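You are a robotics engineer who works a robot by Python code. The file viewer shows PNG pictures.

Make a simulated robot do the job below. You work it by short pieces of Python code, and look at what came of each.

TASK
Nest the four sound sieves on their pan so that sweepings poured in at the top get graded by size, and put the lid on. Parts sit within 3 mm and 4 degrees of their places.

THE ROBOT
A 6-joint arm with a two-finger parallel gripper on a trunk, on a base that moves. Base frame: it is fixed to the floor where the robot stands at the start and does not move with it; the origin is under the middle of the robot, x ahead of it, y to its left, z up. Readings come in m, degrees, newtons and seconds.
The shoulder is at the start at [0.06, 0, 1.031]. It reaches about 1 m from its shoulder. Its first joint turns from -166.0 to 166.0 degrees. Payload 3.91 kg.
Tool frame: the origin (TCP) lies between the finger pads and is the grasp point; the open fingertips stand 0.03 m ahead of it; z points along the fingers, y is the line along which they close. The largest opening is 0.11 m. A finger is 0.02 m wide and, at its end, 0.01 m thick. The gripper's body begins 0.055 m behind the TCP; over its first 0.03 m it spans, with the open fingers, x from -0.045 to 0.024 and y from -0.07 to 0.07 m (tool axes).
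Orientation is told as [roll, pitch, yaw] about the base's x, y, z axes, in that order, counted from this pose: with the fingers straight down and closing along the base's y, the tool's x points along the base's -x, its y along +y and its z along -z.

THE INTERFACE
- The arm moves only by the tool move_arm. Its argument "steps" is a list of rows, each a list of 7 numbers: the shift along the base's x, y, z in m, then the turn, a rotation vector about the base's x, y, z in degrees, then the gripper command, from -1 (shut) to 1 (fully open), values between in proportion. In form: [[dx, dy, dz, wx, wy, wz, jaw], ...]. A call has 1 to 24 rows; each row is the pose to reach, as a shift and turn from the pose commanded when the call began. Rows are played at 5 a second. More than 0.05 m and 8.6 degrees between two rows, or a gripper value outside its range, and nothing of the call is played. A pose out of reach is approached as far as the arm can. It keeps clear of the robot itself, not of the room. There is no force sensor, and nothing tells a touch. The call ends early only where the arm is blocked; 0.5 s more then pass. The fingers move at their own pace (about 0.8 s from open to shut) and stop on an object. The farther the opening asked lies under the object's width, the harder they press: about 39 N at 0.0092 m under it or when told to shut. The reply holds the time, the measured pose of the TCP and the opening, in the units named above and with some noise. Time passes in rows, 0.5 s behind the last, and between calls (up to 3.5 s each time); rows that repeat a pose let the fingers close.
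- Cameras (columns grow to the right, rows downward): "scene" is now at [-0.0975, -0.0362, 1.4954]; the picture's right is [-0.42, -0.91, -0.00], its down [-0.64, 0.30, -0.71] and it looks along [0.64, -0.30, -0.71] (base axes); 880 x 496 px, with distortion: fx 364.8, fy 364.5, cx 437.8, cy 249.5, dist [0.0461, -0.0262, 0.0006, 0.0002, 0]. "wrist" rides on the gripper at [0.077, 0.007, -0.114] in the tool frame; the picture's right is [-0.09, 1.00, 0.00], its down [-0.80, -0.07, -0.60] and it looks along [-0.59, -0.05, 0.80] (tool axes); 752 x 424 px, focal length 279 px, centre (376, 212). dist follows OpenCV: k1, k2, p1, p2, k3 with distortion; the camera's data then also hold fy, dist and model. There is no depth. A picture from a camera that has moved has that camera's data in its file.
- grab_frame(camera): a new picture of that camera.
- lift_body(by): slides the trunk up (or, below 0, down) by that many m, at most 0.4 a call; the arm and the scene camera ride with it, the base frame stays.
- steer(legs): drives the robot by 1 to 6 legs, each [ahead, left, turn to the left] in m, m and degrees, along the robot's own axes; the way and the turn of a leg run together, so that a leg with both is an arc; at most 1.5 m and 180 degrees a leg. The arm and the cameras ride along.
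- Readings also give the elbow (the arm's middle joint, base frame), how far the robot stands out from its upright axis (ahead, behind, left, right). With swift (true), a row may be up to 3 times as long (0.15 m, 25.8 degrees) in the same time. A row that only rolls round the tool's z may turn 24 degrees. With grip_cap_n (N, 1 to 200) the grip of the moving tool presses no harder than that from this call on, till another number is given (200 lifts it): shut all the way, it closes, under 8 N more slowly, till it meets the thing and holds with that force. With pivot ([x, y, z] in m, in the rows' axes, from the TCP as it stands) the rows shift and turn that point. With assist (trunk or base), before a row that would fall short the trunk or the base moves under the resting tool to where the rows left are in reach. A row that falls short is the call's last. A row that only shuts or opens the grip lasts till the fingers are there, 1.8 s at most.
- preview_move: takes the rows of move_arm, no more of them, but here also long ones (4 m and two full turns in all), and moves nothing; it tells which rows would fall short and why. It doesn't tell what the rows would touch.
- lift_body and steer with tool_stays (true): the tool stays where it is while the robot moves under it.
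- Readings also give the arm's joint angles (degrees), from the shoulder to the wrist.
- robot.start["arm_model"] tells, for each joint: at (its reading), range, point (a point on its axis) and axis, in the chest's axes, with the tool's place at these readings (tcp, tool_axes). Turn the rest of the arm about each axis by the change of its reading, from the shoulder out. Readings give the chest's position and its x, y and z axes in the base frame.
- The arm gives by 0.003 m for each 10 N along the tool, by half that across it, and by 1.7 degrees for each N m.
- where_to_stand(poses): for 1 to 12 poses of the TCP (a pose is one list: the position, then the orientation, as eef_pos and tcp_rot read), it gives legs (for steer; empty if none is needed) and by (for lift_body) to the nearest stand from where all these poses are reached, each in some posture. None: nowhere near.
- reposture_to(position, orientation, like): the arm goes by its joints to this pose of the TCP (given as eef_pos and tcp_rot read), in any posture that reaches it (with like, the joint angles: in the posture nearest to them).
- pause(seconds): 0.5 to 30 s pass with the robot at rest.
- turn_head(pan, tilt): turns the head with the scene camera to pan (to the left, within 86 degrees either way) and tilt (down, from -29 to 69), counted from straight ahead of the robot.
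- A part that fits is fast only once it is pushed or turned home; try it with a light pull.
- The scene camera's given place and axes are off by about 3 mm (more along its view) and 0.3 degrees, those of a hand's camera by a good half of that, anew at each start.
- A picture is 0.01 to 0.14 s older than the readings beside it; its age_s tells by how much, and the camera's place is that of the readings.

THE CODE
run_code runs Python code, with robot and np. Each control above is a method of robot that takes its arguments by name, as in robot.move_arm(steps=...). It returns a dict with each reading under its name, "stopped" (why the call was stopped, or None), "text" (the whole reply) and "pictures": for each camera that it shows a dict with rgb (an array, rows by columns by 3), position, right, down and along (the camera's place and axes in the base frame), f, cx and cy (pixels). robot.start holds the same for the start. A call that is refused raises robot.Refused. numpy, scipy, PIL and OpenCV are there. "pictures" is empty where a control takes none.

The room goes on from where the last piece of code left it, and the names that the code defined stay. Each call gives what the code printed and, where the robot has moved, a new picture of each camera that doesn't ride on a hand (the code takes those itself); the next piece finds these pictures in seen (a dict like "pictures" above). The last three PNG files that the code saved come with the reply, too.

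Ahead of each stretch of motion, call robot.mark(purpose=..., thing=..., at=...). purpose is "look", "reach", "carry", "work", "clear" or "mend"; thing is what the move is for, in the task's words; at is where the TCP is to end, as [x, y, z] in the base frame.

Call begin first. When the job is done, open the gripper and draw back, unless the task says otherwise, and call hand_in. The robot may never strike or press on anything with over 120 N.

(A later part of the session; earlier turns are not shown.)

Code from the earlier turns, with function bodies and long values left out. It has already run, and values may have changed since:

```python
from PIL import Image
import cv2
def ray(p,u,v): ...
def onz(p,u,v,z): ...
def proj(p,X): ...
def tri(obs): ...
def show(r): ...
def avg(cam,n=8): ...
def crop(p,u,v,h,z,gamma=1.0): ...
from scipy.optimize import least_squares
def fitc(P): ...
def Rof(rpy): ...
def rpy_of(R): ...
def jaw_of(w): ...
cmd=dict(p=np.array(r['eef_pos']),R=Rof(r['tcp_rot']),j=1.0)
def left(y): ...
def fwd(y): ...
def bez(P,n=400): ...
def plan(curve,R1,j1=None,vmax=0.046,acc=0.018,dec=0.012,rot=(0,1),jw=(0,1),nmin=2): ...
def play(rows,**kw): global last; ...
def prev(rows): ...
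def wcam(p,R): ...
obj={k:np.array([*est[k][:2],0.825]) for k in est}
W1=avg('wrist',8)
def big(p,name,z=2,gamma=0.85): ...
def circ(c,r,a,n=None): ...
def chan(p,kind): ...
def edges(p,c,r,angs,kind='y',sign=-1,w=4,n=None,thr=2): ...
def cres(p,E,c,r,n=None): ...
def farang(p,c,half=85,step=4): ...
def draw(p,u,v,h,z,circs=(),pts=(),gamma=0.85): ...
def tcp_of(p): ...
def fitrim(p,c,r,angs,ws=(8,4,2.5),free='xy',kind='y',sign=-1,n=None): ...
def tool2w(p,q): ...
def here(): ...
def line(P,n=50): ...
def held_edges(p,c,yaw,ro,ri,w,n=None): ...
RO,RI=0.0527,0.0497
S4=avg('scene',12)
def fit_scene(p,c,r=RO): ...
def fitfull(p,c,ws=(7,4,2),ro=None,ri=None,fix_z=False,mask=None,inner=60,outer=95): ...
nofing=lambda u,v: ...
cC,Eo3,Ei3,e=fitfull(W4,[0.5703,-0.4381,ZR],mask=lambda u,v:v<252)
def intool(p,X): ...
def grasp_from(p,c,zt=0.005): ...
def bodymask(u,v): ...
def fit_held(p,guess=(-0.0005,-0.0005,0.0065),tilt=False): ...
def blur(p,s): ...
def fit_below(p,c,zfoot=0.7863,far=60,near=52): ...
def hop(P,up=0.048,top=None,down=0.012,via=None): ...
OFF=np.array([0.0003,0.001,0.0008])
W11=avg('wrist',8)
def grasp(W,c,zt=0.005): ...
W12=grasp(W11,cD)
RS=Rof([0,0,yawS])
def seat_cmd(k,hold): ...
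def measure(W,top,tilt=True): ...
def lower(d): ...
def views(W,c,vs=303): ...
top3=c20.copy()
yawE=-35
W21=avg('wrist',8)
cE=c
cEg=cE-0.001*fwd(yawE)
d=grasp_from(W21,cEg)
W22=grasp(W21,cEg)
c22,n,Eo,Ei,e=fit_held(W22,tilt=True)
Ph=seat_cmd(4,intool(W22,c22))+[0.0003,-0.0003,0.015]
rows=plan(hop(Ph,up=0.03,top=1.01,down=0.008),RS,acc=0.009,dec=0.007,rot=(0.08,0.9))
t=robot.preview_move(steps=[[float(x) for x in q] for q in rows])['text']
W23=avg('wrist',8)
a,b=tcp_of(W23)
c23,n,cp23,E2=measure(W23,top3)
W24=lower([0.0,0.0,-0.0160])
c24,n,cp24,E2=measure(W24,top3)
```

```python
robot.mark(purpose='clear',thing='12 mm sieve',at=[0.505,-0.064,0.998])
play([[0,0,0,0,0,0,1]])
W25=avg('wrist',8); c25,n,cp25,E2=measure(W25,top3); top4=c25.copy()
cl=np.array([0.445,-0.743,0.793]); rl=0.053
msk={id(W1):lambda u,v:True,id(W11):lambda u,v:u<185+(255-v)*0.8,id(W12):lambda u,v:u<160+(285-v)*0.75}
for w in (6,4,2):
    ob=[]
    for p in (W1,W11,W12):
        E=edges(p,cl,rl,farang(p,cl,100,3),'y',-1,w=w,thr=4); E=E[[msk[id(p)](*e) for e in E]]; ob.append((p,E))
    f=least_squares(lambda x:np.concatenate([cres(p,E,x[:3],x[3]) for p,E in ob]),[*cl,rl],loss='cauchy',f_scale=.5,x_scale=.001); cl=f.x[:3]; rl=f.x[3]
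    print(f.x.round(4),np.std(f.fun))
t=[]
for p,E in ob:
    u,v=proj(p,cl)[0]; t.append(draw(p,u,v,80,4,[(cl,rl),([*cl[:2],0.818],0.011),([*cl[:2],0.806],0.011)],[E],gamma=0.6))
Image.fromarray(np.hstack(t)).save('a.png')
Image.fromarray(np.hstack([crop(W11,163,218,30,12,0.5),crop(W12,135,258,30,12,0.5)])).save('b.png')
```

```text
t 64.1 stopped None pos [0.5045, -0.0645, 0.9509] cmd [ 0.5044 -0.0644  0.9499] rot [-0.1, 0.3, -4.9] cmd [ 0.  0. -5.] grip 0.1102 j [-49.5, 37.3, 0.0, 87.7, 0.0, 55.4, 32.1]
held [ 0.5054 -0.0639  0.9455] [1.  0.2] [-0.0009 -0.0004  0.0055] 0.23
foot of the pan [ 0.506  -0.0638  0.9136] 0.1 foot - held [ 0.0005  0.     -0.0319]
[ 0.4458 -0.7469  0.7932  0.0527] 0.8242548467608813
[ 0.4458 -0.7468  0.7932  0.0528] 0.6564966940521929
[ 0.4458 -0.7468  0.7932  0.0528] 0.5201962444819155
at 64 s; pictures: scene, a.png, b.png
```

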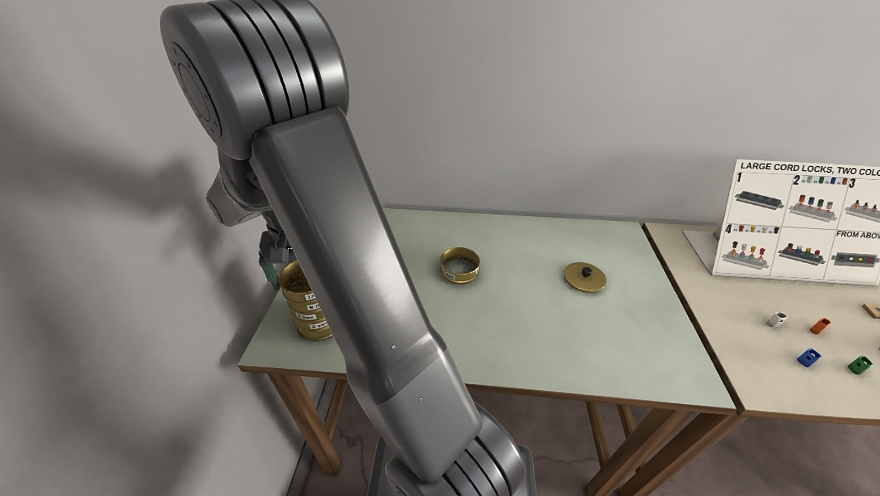

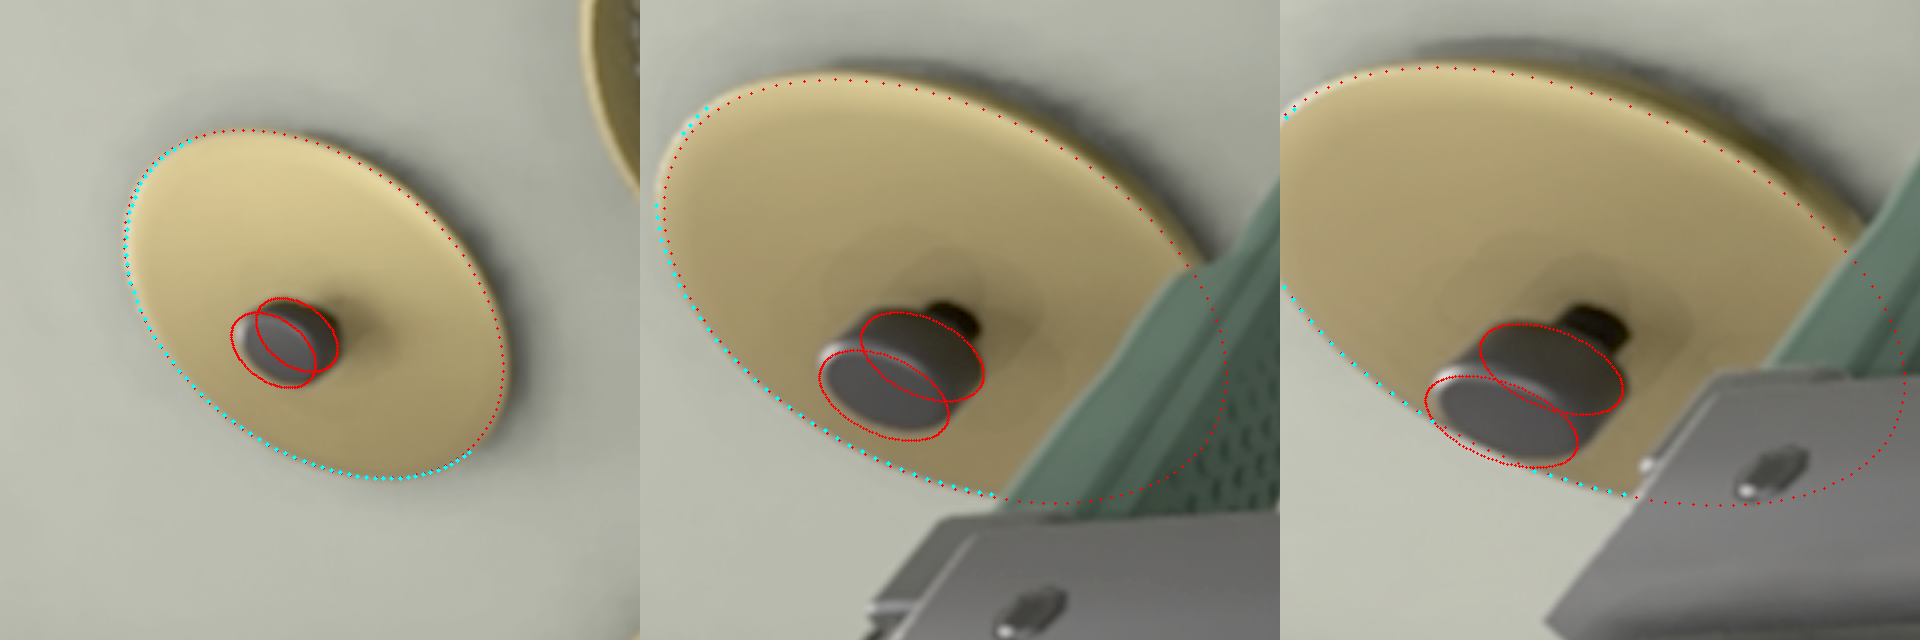

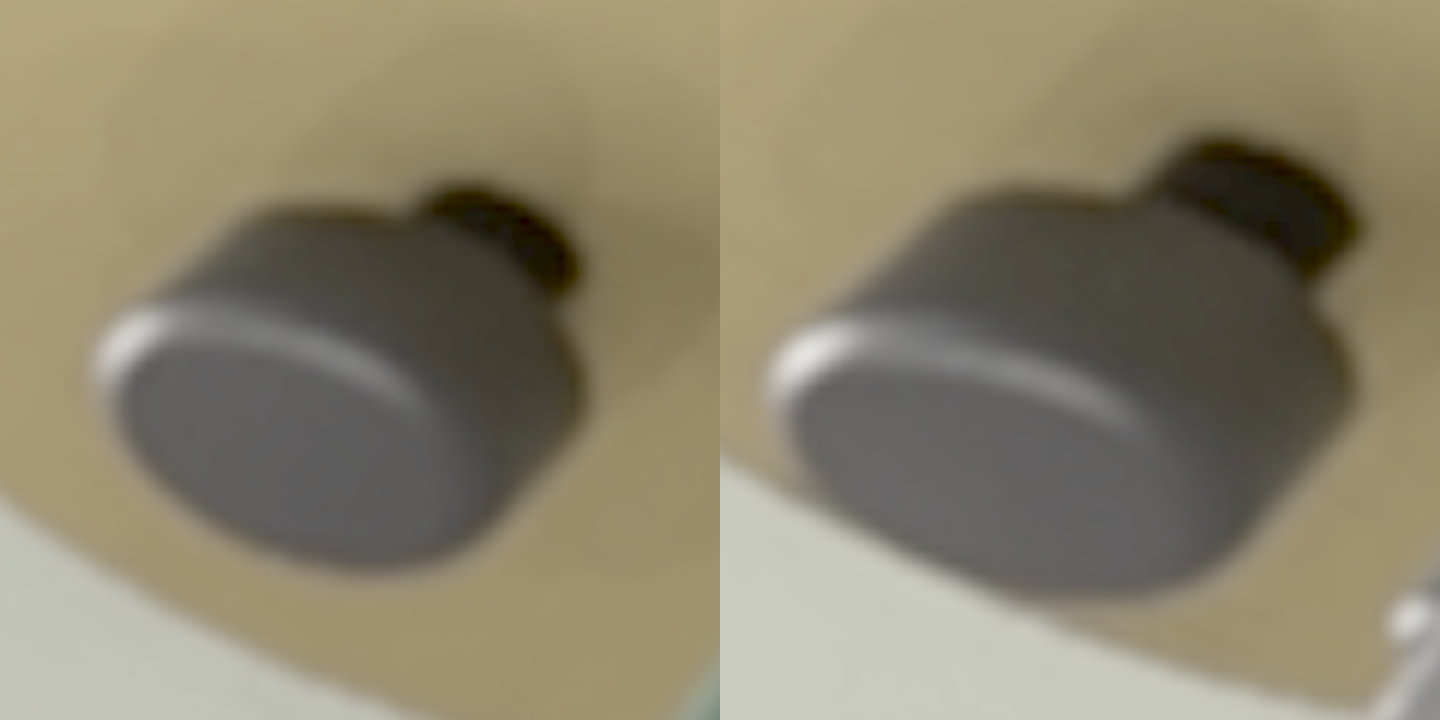

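```python
yawL=-30
Ph=np.array([cl[0],cl[1],0.860])+0.0006*left(yawL)-OFF
rows=plan(hop(Ph,top=1.005),Rof([0,0,yawL]),acc=0.009,dec=0.007,rot=(0.12,0.92))
for q in rows[7:]: q[6]=jaw_of(0.05)
print(np.round(np.array(rows)[:,:3]+cmd['p'],3).tolist()); prev(rows)
robot.mark(purpose='reach',thing='lid',at=[cl[0],cl[1],0.828])
play(rows)
W26=avg('wrist',8); big(W26,'w.png'); a,b=tcp_of(W26); print(a,a-cmd['p'],rpy_of(b))
def fit_lid(p,c,free='xyz'):
    c=np.array(c,float); yaw=rpy_of(tcp_of(p)[1])[2]
    for w in (6,3,2):
        E=edges(p,c,rl,yaw+np.arange(0,360,3),'y',-1,w=w,thr=4)
        E=E[[bodymask(u,v) and not(285<u<465 and v>145) for u,v in E]]
        f=least_squares(lambda x:cres(p,E,x,rl),c,loss='cauchy',f_scale=.4,x_scale=.001); c=f.x
    return c,E,np.median(np.abs(f.fun))
cL,E,e=fit_lid(W26,cl); print(cL.round(4),e,intool(W26,cL).round(4))
u,v=proj(W26,cL)[0]
Image.fromarray(draw(W26,u,v,90,5,[(cL,rl),(cL+[0,0,0.024],0.011)],[E])).save('a.png')
```

```text
[[0.504, -0.064, 0.959], [0.504, -0.064, 0.977], [0.504, -0.07, 0.999], [0.501, -0.105, 1.0], [0.497, -0.15, 1.0], [0.493, -0.195, 0.999], [0.489, -0.241, 0.998], [0.485, -0.286, 0.996], [0.481, -0.332, 0.993], [0.478, -0.377, 0.99], [0.474, -0.423, 0.986], [0.47, -0.468, 0.981], [0.466, -0.513, 0.975], [0.462, -0.558, 0.967], [0.458, -0.602, 0.958], [0.454, -0.646, 0.947], [0.451, -0.685, 0.933], [0.448, -0.716, 0.917], [0.447, -0.737, 0.898], [0.446, -0.746, 0.88], [0.446, -0.747, 0.866], [0.446, -0.747, 0.859]]
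22 every row is in reach
t 69.6 stopped None pos [0.4471, -0.7476, 0.8608] cmd [ 0.4458 -0.7473  0.8592] rot [-0.2, 0.4, -29.7] cmd [  0.   0. -30.] grip 0.0495 j [24.1, 62.0, 0.0, 55.8, -0.3, 62.4, -16.3]
[ 0.44648907 -0.74700589  0.8600991 ] [0.00069488 0.00026867 0.0008991 ] [ -0.16679399   0.16536959 -29.9278611 ]
[ 0.4452 -0.7461  0.7949] 0.014298449547330006 [0.0014 0.0003 0.0652]
at 70 s; pictures: scene, w.png, a.png
```

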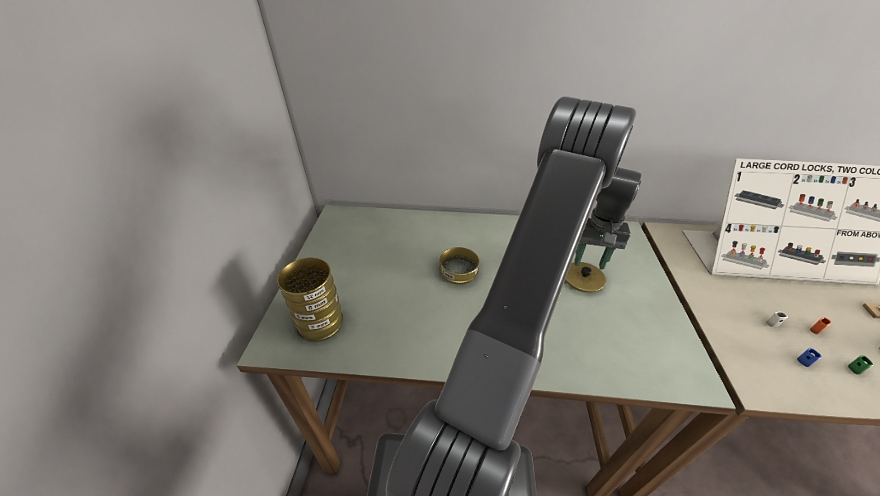

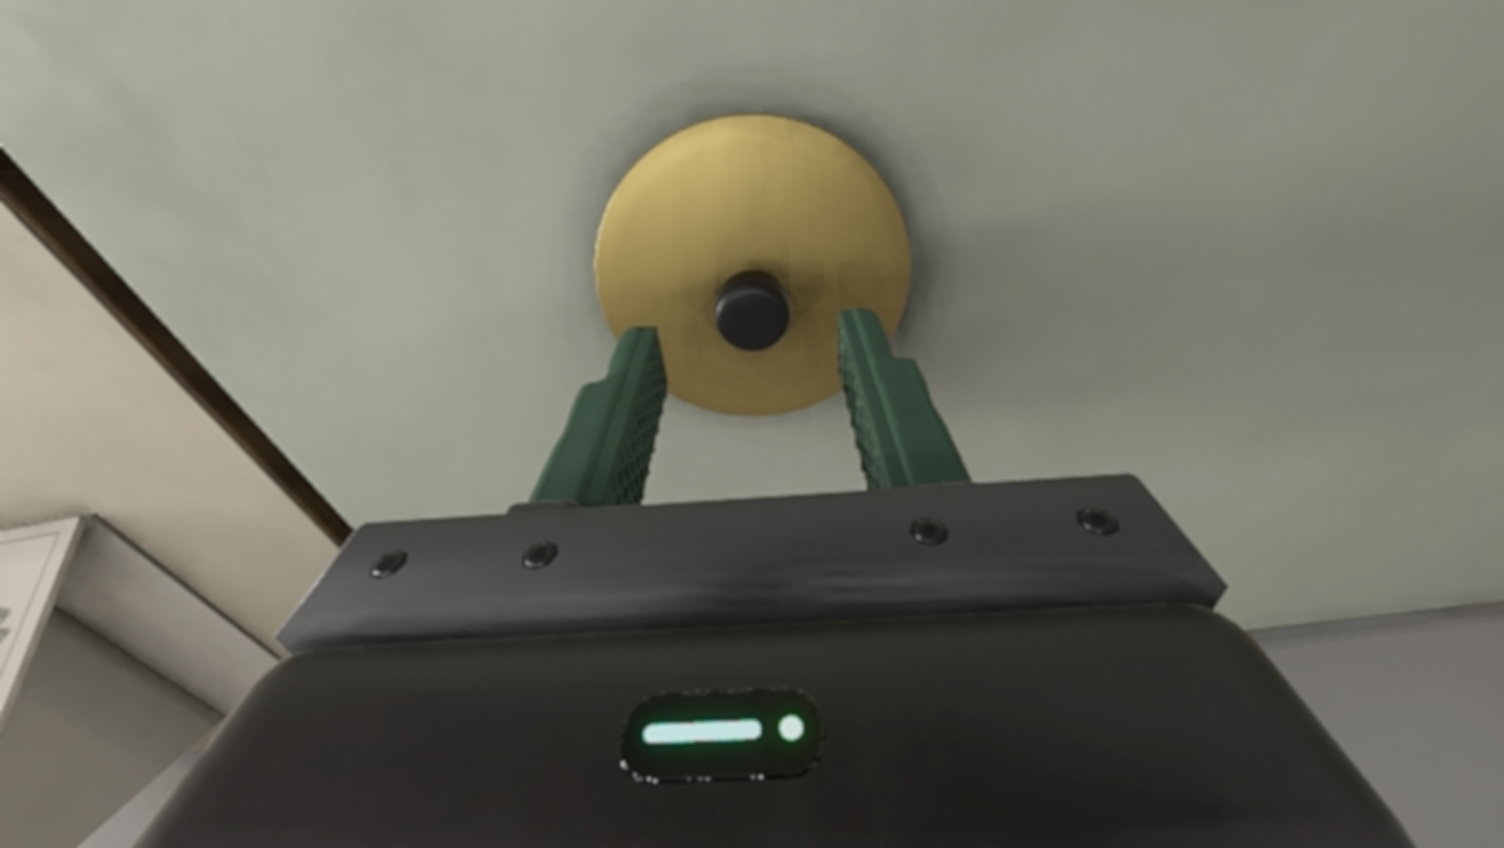

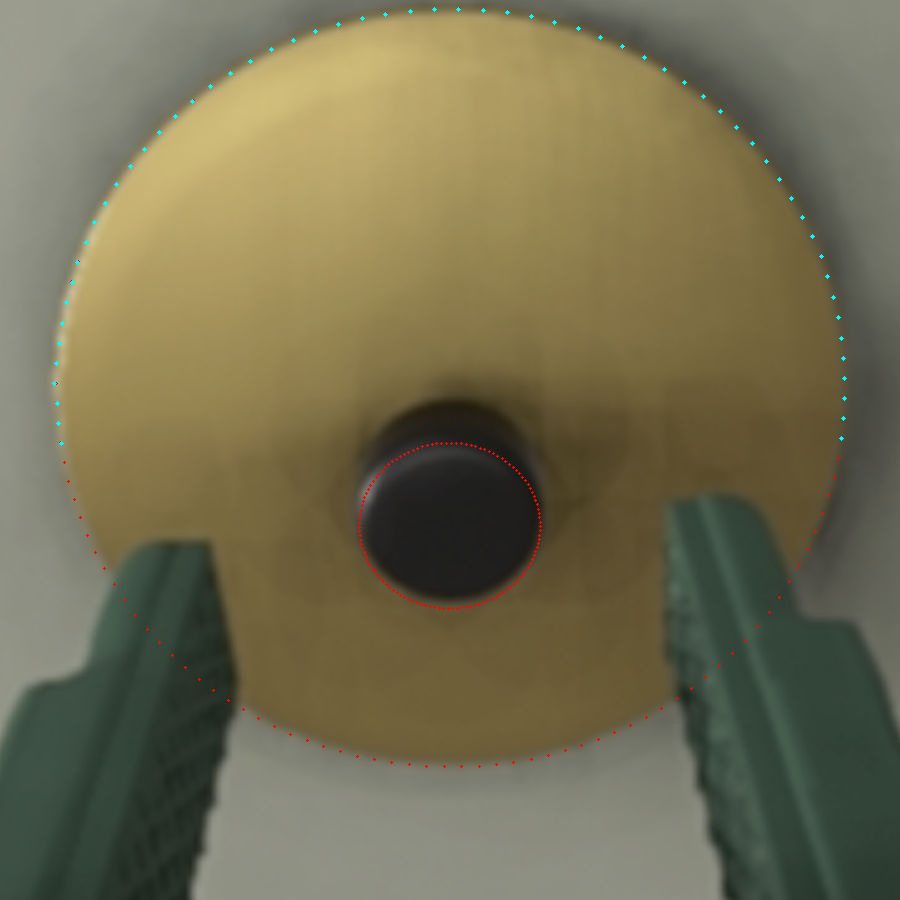

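```python
W27=grasp(W26,cL,zt=0.035)
def fit_lid(p,c,tilt=False):
    c=np.array(c,float); yaw=rpy_of(tcp_of(p)[1])[2]; n=np.array([0,0,1.])
    for w in (5,3,2):
        E=edges(p,c,rl,yaw+np.arange(0,360,3),'y',-1,w=w,thr=4,n=n)
        E=E[[bodymask(u,v) and not(295<u<450 and v>145) for u,v in E]]
        f=least_squares(lambda x:np.r_[cres(p,E,x[:3],rl,[x[3],x[4],1]),x[3:]*(1 if tilt else 1e4)],[*c,*n[:2]],loss='cauchy',f_scale=.4,x_scale=[.001]*3+[.01]*2); c=f.x[:3]; n=np.array([*f.x[3:],1])
    return c,n,E,np.median(np.abs(f.fun))
for tl in (True,False):
    c27,n,E,e=fit_lid(W27,cL,tl); print(c27.round(4),np.degrees(n[:2]).round(1),e,intool(W27,c27).round(4))
```

```text
d [-0.0014  0.0017 -0.0302]
t 71.6 stopped None pos [0.4451, -0.7454, 0.8292] cmd [ 0.4444 -0.7456  0.829 ] rot [-0.1, 0.4, -29.8] cmd [  0.   0. -30.] grip 0.0223 j [24.1, 64.2, 0.0, 56.8, -0.1, 59.1, -16.4]
[ 0.4444 -0.7453  0.8289] [ 0.      0.0003 -0.0001] [ -0.07   0.39 -29.92]
[ 0.445  -0.7462  0.794 ] [ 0.5 -0.5] 0.08125623436227358 [-0.0012 -0.0005  0.0349]
[ 0.4451 -0.7462  0.794 ] [ 0. -0.] 0.09636535338734435 [-0.0013 -0.0004  0.0349]
at 72 s; pictures: scene, w.png
```

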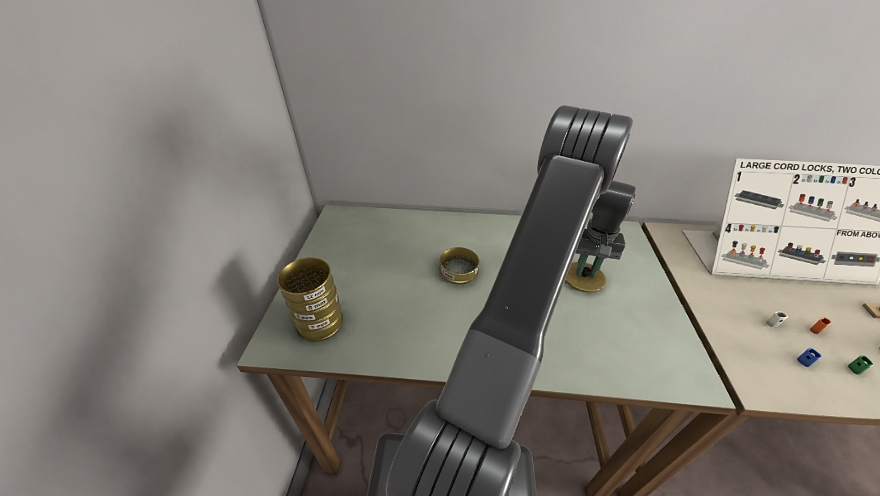

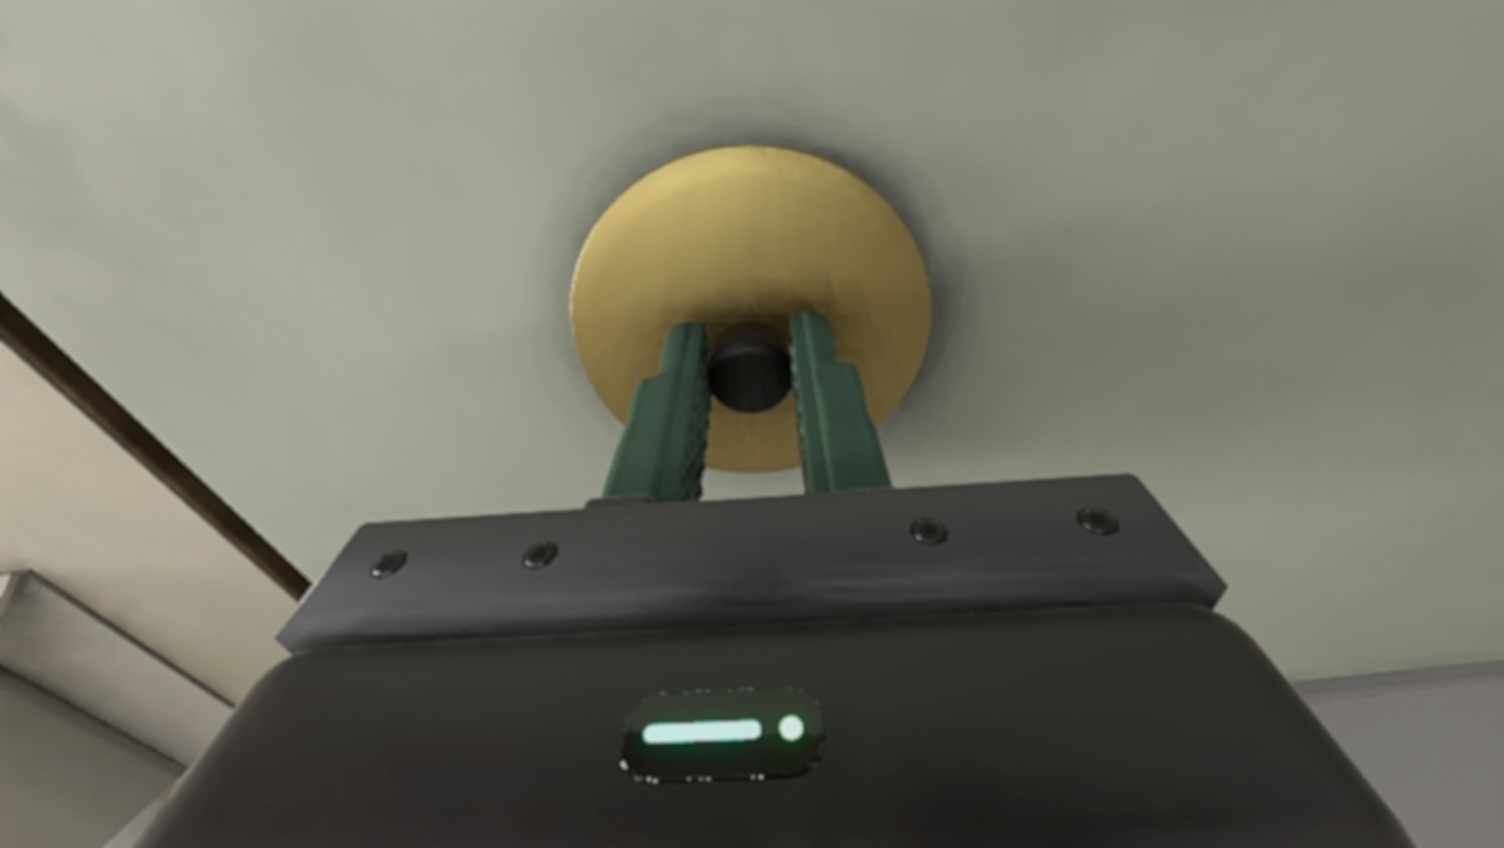

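```python
Ph=np.array([0.5045,-0.0645,0.9817+0.016])
rows=plan(hop(Ph,up=0.04,top=1.045,down=0.008),RS,acc=0.009,dec=0.007,rot=(0.08,0.9)); print(np.round(np.array(rows)[:,:3]+cmd['p'],3).tolist())
robot.mark(purpose='carry',thing='lid onto the 12 mm sieve',at=[0.505,-0.064,0.982])
play(rows)
W28=avg('wrist',8); a,b=tcp_of(W28); print(a.round(4),(a-cmd['p']).round(4),rpy_of(b).round(2))
def measure_lid(W):
    a,R=tcp_of(W); c=a+R@[-0.0013,-0.0004,0.0349]; yaw=rpy_of(R)[2]; n=np.array([0,0,1.])
    for w in (3,2):
        E=edges(W,c,rl,yaw+np.r_[np.arange(-112,-50,2),np.arange(50,113,2),np.arange(-12,13,2)],'y',-1,w=w,thr=4,n=n)
        E2=edges(W,c,rl,yaw+np.arange(140,221,3),'r',-1,w=w,thr=2,n=n); E=np.vstack([E,E2])
        E=E[[bodymask(u,v) and not((295<u<356 or 395<u<450) and v>145) for u,v in E]]
        f=least_squares(lambda x:cres(W,E,x[:3],rl,[x[3],x[4],1]),[*c,*n[:2]],loss='cauchy',f_scale=.4,x_scale=[.001]*3+[.01]*2); c=f.x[:3]; n=np.array([*f.x[3:],1])
    print('lid',c.round(4),np.degrees(n[:2]).round(1),intool(W,c).round(4),np.median(np.abs(f.fun)).round(2))
    cp,E1,E2,e=fit_below(W,top4,far=0,near=34); print('foot',cp.round(4),round(e,2),'foot - lid',(cp-c).round(4))
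    u,v=proj(W,c)[0]; S=avg('scene',12)
    Image.fromarray(np.hstack([draw(W,u,v-25,120,3.75,[],[E,E2]),crop(S,305,292,50,9,0.8)])).save('a.png')
    return c,n,cp
c28,n,cp28=measure_lid(W28)
```

```text
[[0.444, -0.746, 0.837], [0.444, -0.746, 0.855], [0.444, -0.745, 0.88], [0.446, -0.731, 0.911], [0.448, -0.7, 0.94], [0.452, -0.662, 0.961], [0.455, -0.621, 0.976], [0.459, -0.58, 0.989], [0.463, -0.537, 0.999], [0.467, -0.494, 1.006], [0.47, -0.451, 1.013], [0.474, -0.408, 1.018], [0.478, -0.365, 1.022], [0.482, -0.322, 1.024], [0.486, -0.278, 1.026], [0.489, -0.235, 1.027], [0.493, -0.191, 1.026], [0.497, -0.151, 1.025], [0.5, -0.119, 1.022], [0.502, -0.092, 1.018], [0.504, -0.073, 1.013], [0.504, -0.064, 1.004], [0.504, -0.064, 0.998]]
t 76.7 stopped None pos [0.503, -0.0618, 0.9997] cmd [ 0.5045 -0.0645  0.9977] rot [0.1, 0.1, -5.2] cmd [ 0.  0. -5.] grip 0.0223 j [-49.8, 32.9, 0.0, 85.4, 0.1, 61.8, 32.8]
[ 0.5021 -0.0623  0.9992] [-0.0024  0.0022  0.0015] [-0.01  0.22 -5.25]
lid [ 0.5034 -0.0627  0.9638] [0.2 0.2] [-0.0015 -0.0003  0.0354] 0.11
foot [ 0.5051 -0.0643  0.9455] 0.09 foot - lid [ 0.0016 -0.0016 -0.0182]
at 77 s; pictures: scene, a.png
```

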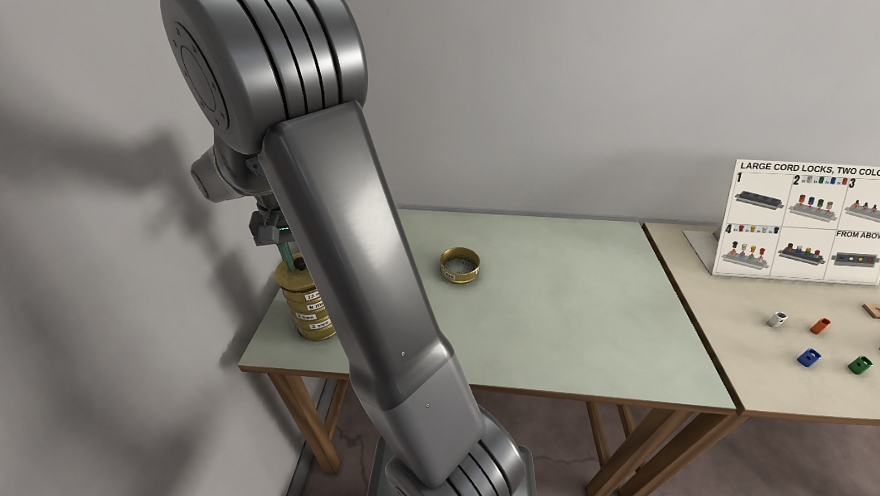

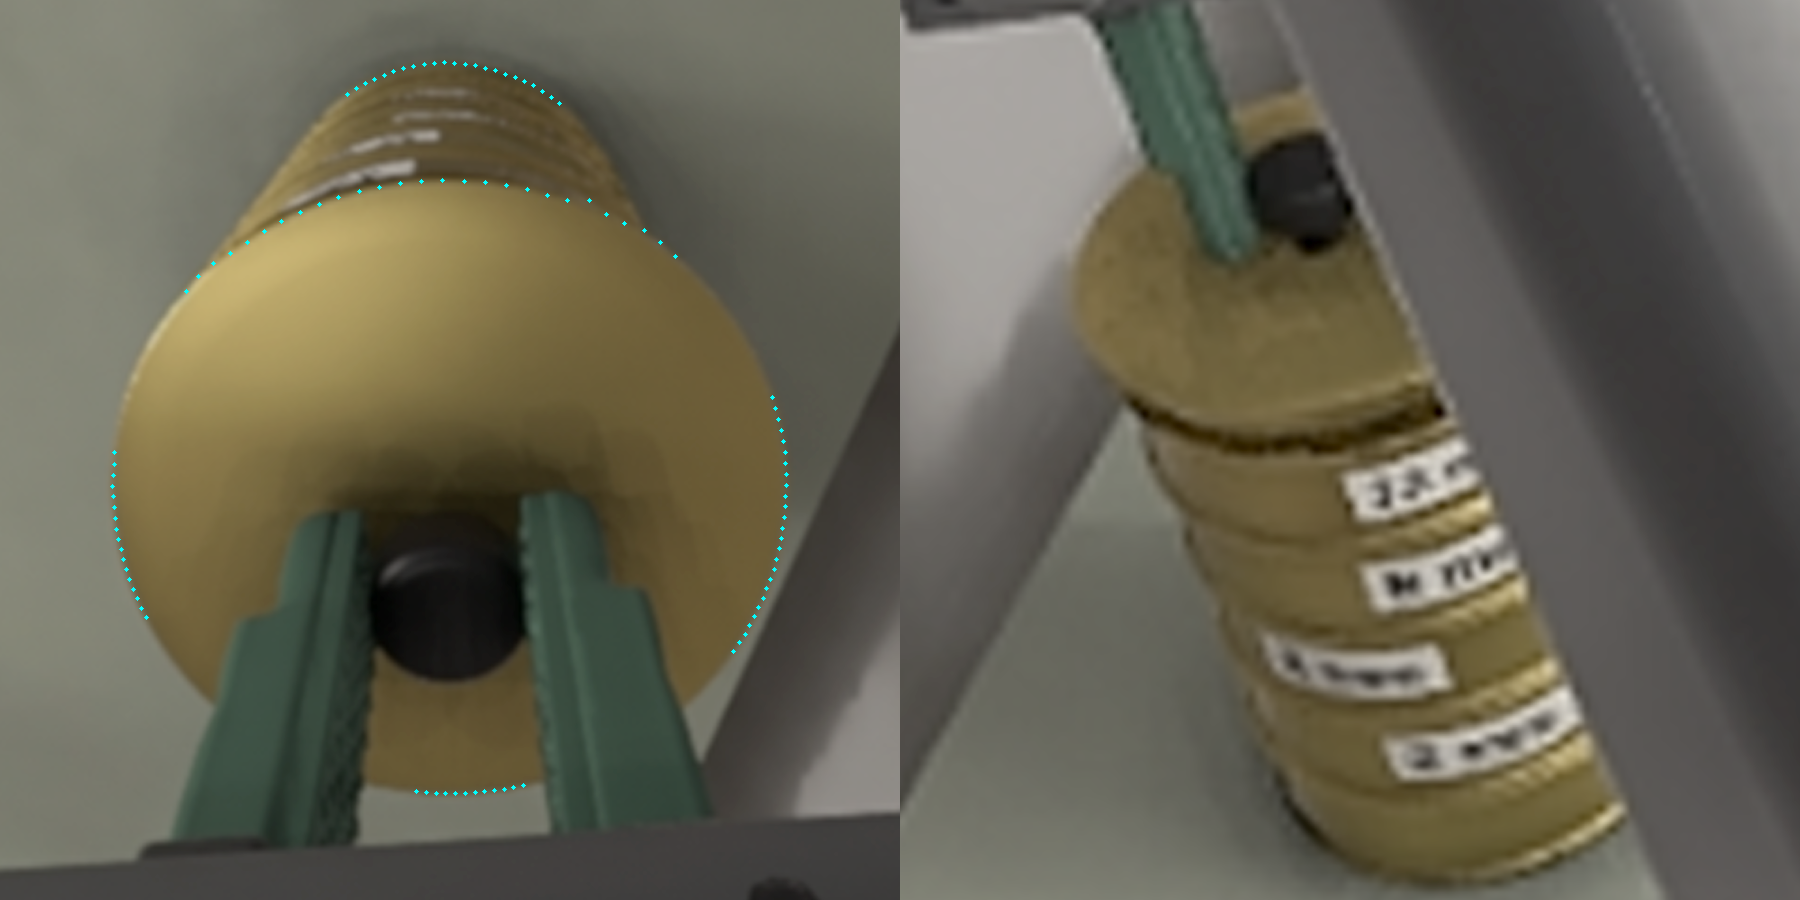

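```python
W29=lower([0.0006,-0.0010,-0.0165])
c29,n,cp29=measure_lid(W29)
```

```text
t 77.8 stopped None pos [0.5049, -0.0624, 0.9817] cmd [ 0.5051 -0.0655  0.9812] rot [0.0, 0.1, -5.2] cmd [ 0.  0. -5.] grip 0.0223 j [-49.6, 34.5, 0.0, 86.0, 0.0, 59.6, 32.6]
[ 0.505  -0.0625  0.9827] [-0.0001  0.003   0.0015] [-0.05  0.14 -5.32]
lid [ 0.5065 -0.0629  0.9473] [0.5 0.3] [-0.0016 -0.0002  0.0354] 0.11
foot [ 0.5062 -0.0636  0.9455] 0.09 foot - lid [-0.0004 -0.0007 -0.0018]
at 78 s; pictures: scene, a.png
```

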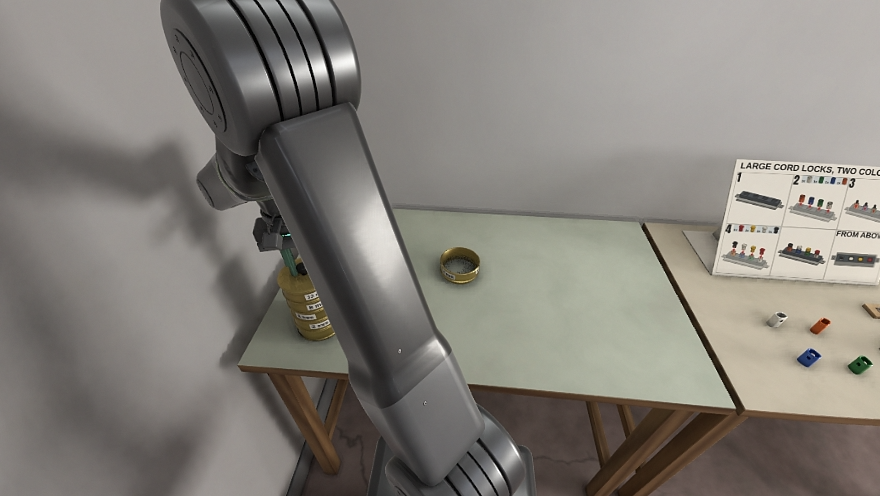

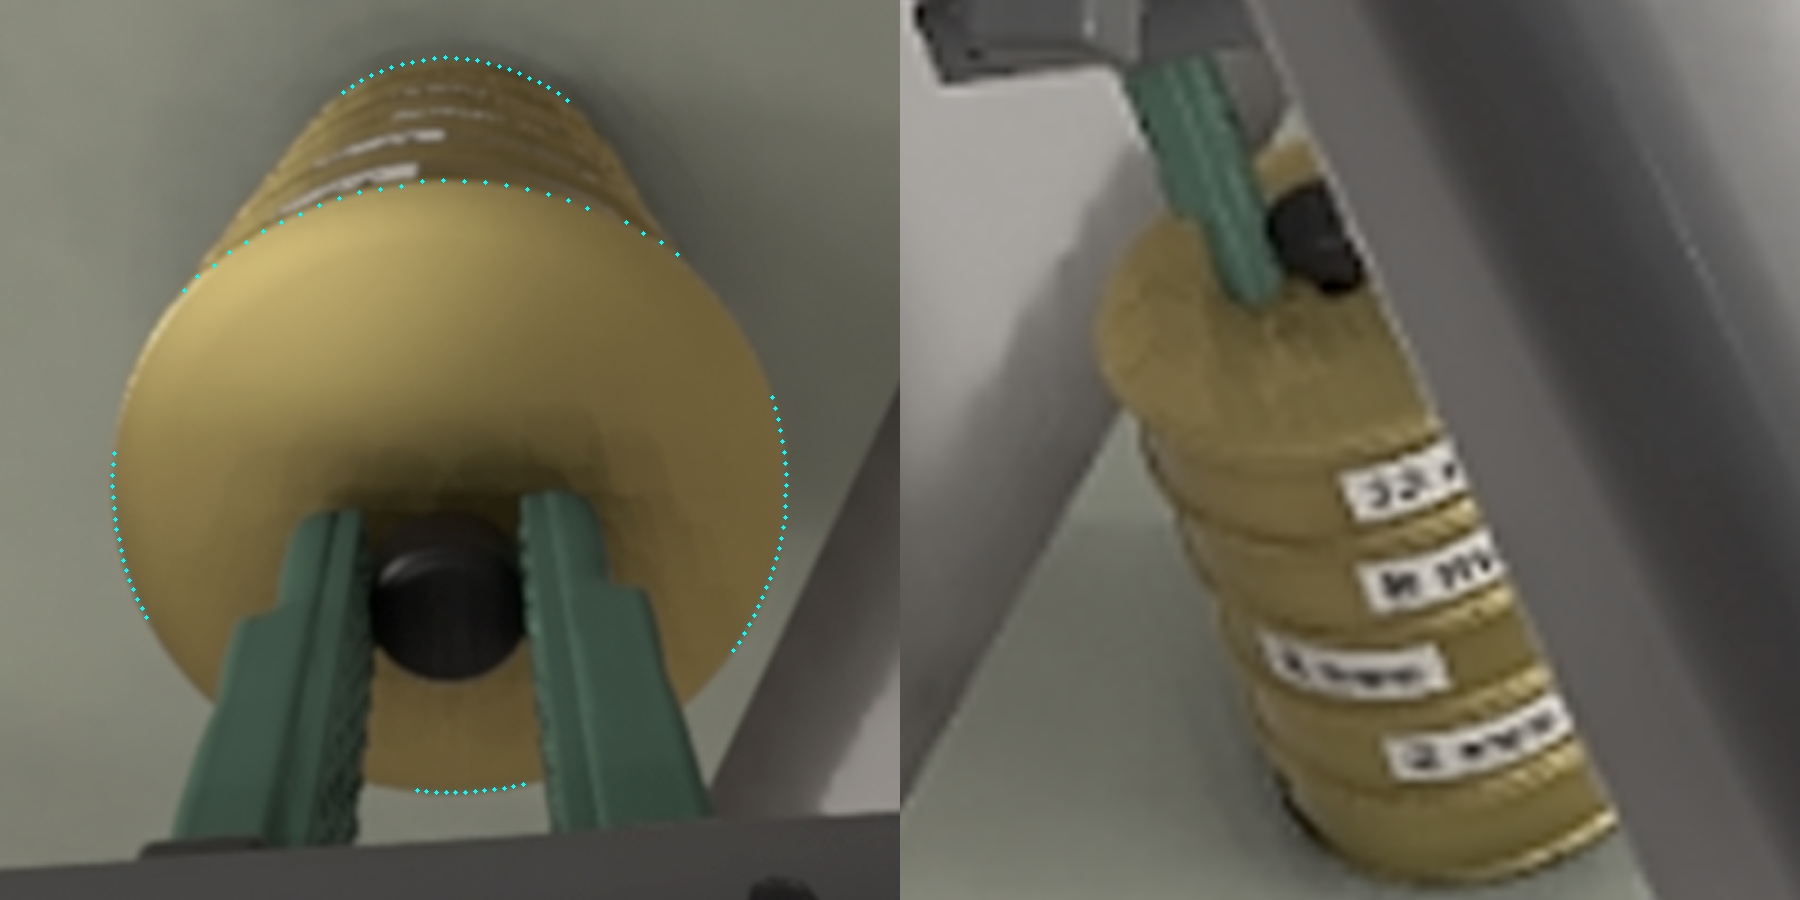

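```python
robot.mark(purpose='work',thing='lid, pressed home',at=[0.505,-0.063,0.980])
play([[0,0,-0.0015,0,0,0,-1],[0,0,-0.003,0,0,0,-1]])
W30=avg('wrist',8); a,b=tcp_of(W30); print(a.round(4),(a-cmd['p']).round(4),rpy_of(b).round(2))
c30,n,cp30=measure_lid(W30)
```

```text
t 78.3 stopped None pos [0.5048, -0.0625, 0.9817] cmd [ 0.5051 -0.0655  0.9782] rot [0.1, 0.1, -5.2] cmd [ 0.  0. -5.] grip 0.0223 j [-49.5, 34.5, 0.0, 86.1, 0.0, 59.5, 32.6]
[ 0.5049 -0.0626  0.9827] [-0.0002  0.0029  0.0045] [-0.    0.06 -5.31]
lid [ 0.5064 -0.063   0.9473] [0.4 0.2] [-0.0016 -0.0002  0.0354] 0.11
foot [ 0.5062 -0.0635  0.9455] 0.11 foot - lid [-0.0002 -0.0005 -0.0018]
at 78 s; pictures: scene, a.png
```

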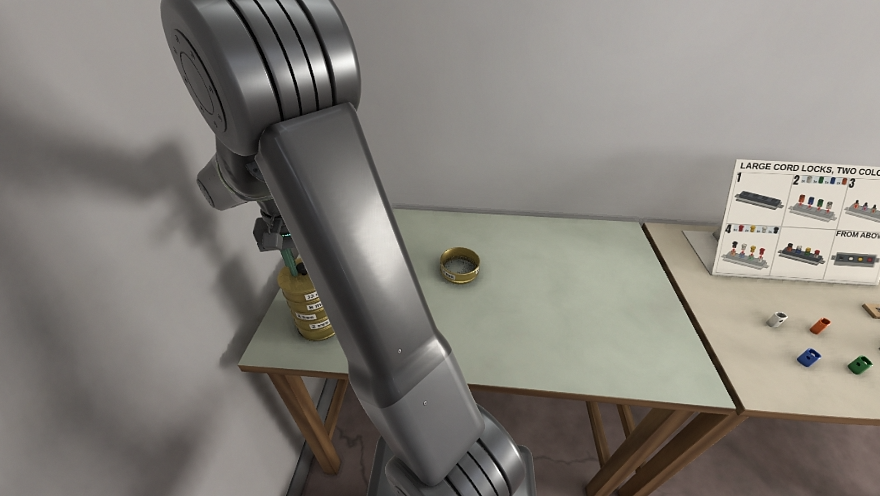

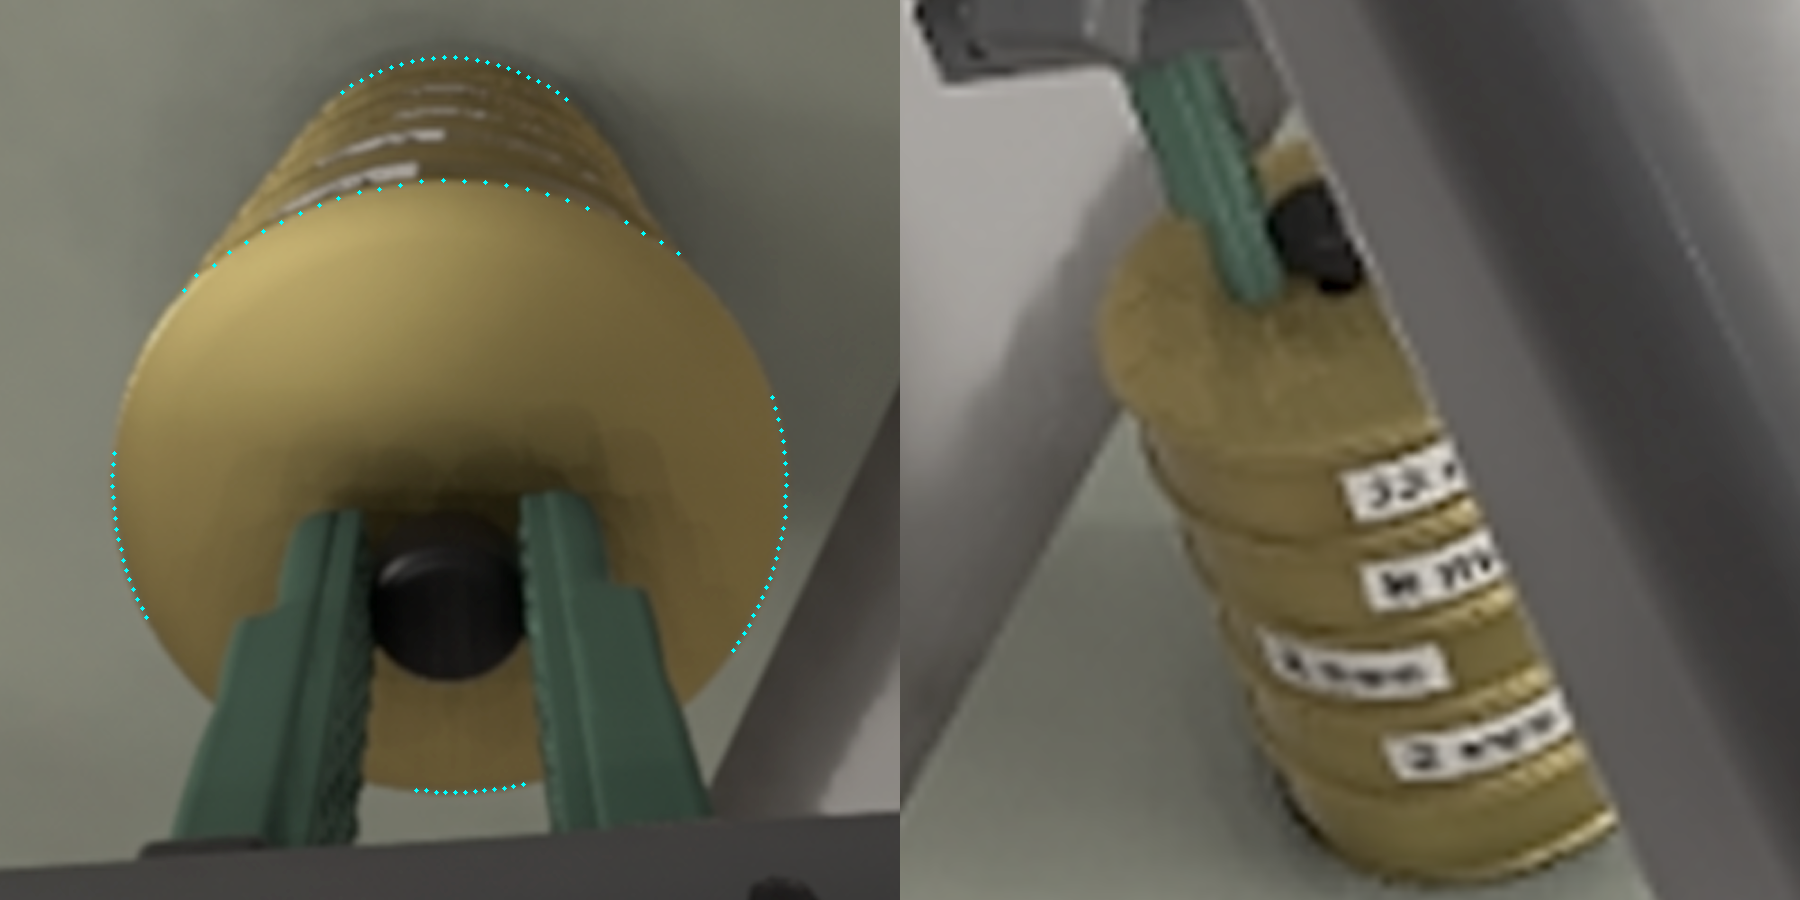

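```python
Pe=np.array([0.42,-0.30,1.06])
robot.mark(purpose='clear',thing='lid',at=Pe.tolist())
p0=cmd['p'].copy(); cmd['p']=p0+[0,0,0.003]
rows=plan(bez([cmd['p'],cmd['p']+[0,0,0.07],cmd['p']+[0,0,0.09],Pe+[0.02,0.06,0.005],Pe]),cmd['R'],acc=0.012,dec=0.01)
cmd['p']=p0
rows=[[0,0,0.003,0,0,0,-1],[0,0,0.003,0,0,0,jaw_of(0.05)]]+[[q[0],q[1],q[2]+0.003,0,0,0,1.0] for q in rows]
print(np.round(np.array(rows)[:,:3]+p0,3).tolist())
play(rows)
W31=avg('wrist',8); S=avg('scene',12); big(W31,'w.png')
ax=np.array([0.5058,-0.064])
u,v=proj(W31,[*ax,0.88])[0]; print(u,v)
cs=[([*ax,z],RO) for z in (0.8172,0.8494,0.8815,0.9135,0.9473)]
Image.fromarray(np.hstack([crop(W31,u,v,130,3.5,0.75),cv2.resize(crop(S,308,298,48,10,0.8),(910,910))])).save('a.png')
print('torn sieve',fit_scene(S4,obj['C'])[0],obj['C'],fitfull(W31,cC,mask=lambda u,v:bodymask(u,v) and not(190<u<290 and v>160))[0])
```

```text
[[0.505, -0.066, 0.981], [0.505, -0.066, 0.981], [0.505, -0.066, 0.993], [0.504, -0.067, 1.016], [0.498, -0.085, 1.044], [0.483, -0.125, 1.058], [0.468, -0.166, 1.063], [0.452, -0.208, 1.064], [0.439, -0.245, 1.063], [0.429, -0.272, 1.062], [0.423, -0.291, 1.061], [0.42, -0.3, 1.06]]
t 82.1 stopped None pos [0.4202, -0.2977, 1.0588] cmd [ 0.42 -0.3   1.06] rot [-0.2, 0.2, -4.9] cmd [ 0.  0. -5.] grip 0.1097 j [-21.7, 15.9, 0.0, 98.5, -0.2, 65.8, 4.6]
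598.6744401895319 143.30402223587743
torn sieve [ 0.57210382 -0.43446661  0.823     ] [ 0.57084421 -0.43386506  0.823     ] [ 0.57231048 -0.43742488  0.82137663]
at 82 s; pictures: scene, w.png, a.png
```

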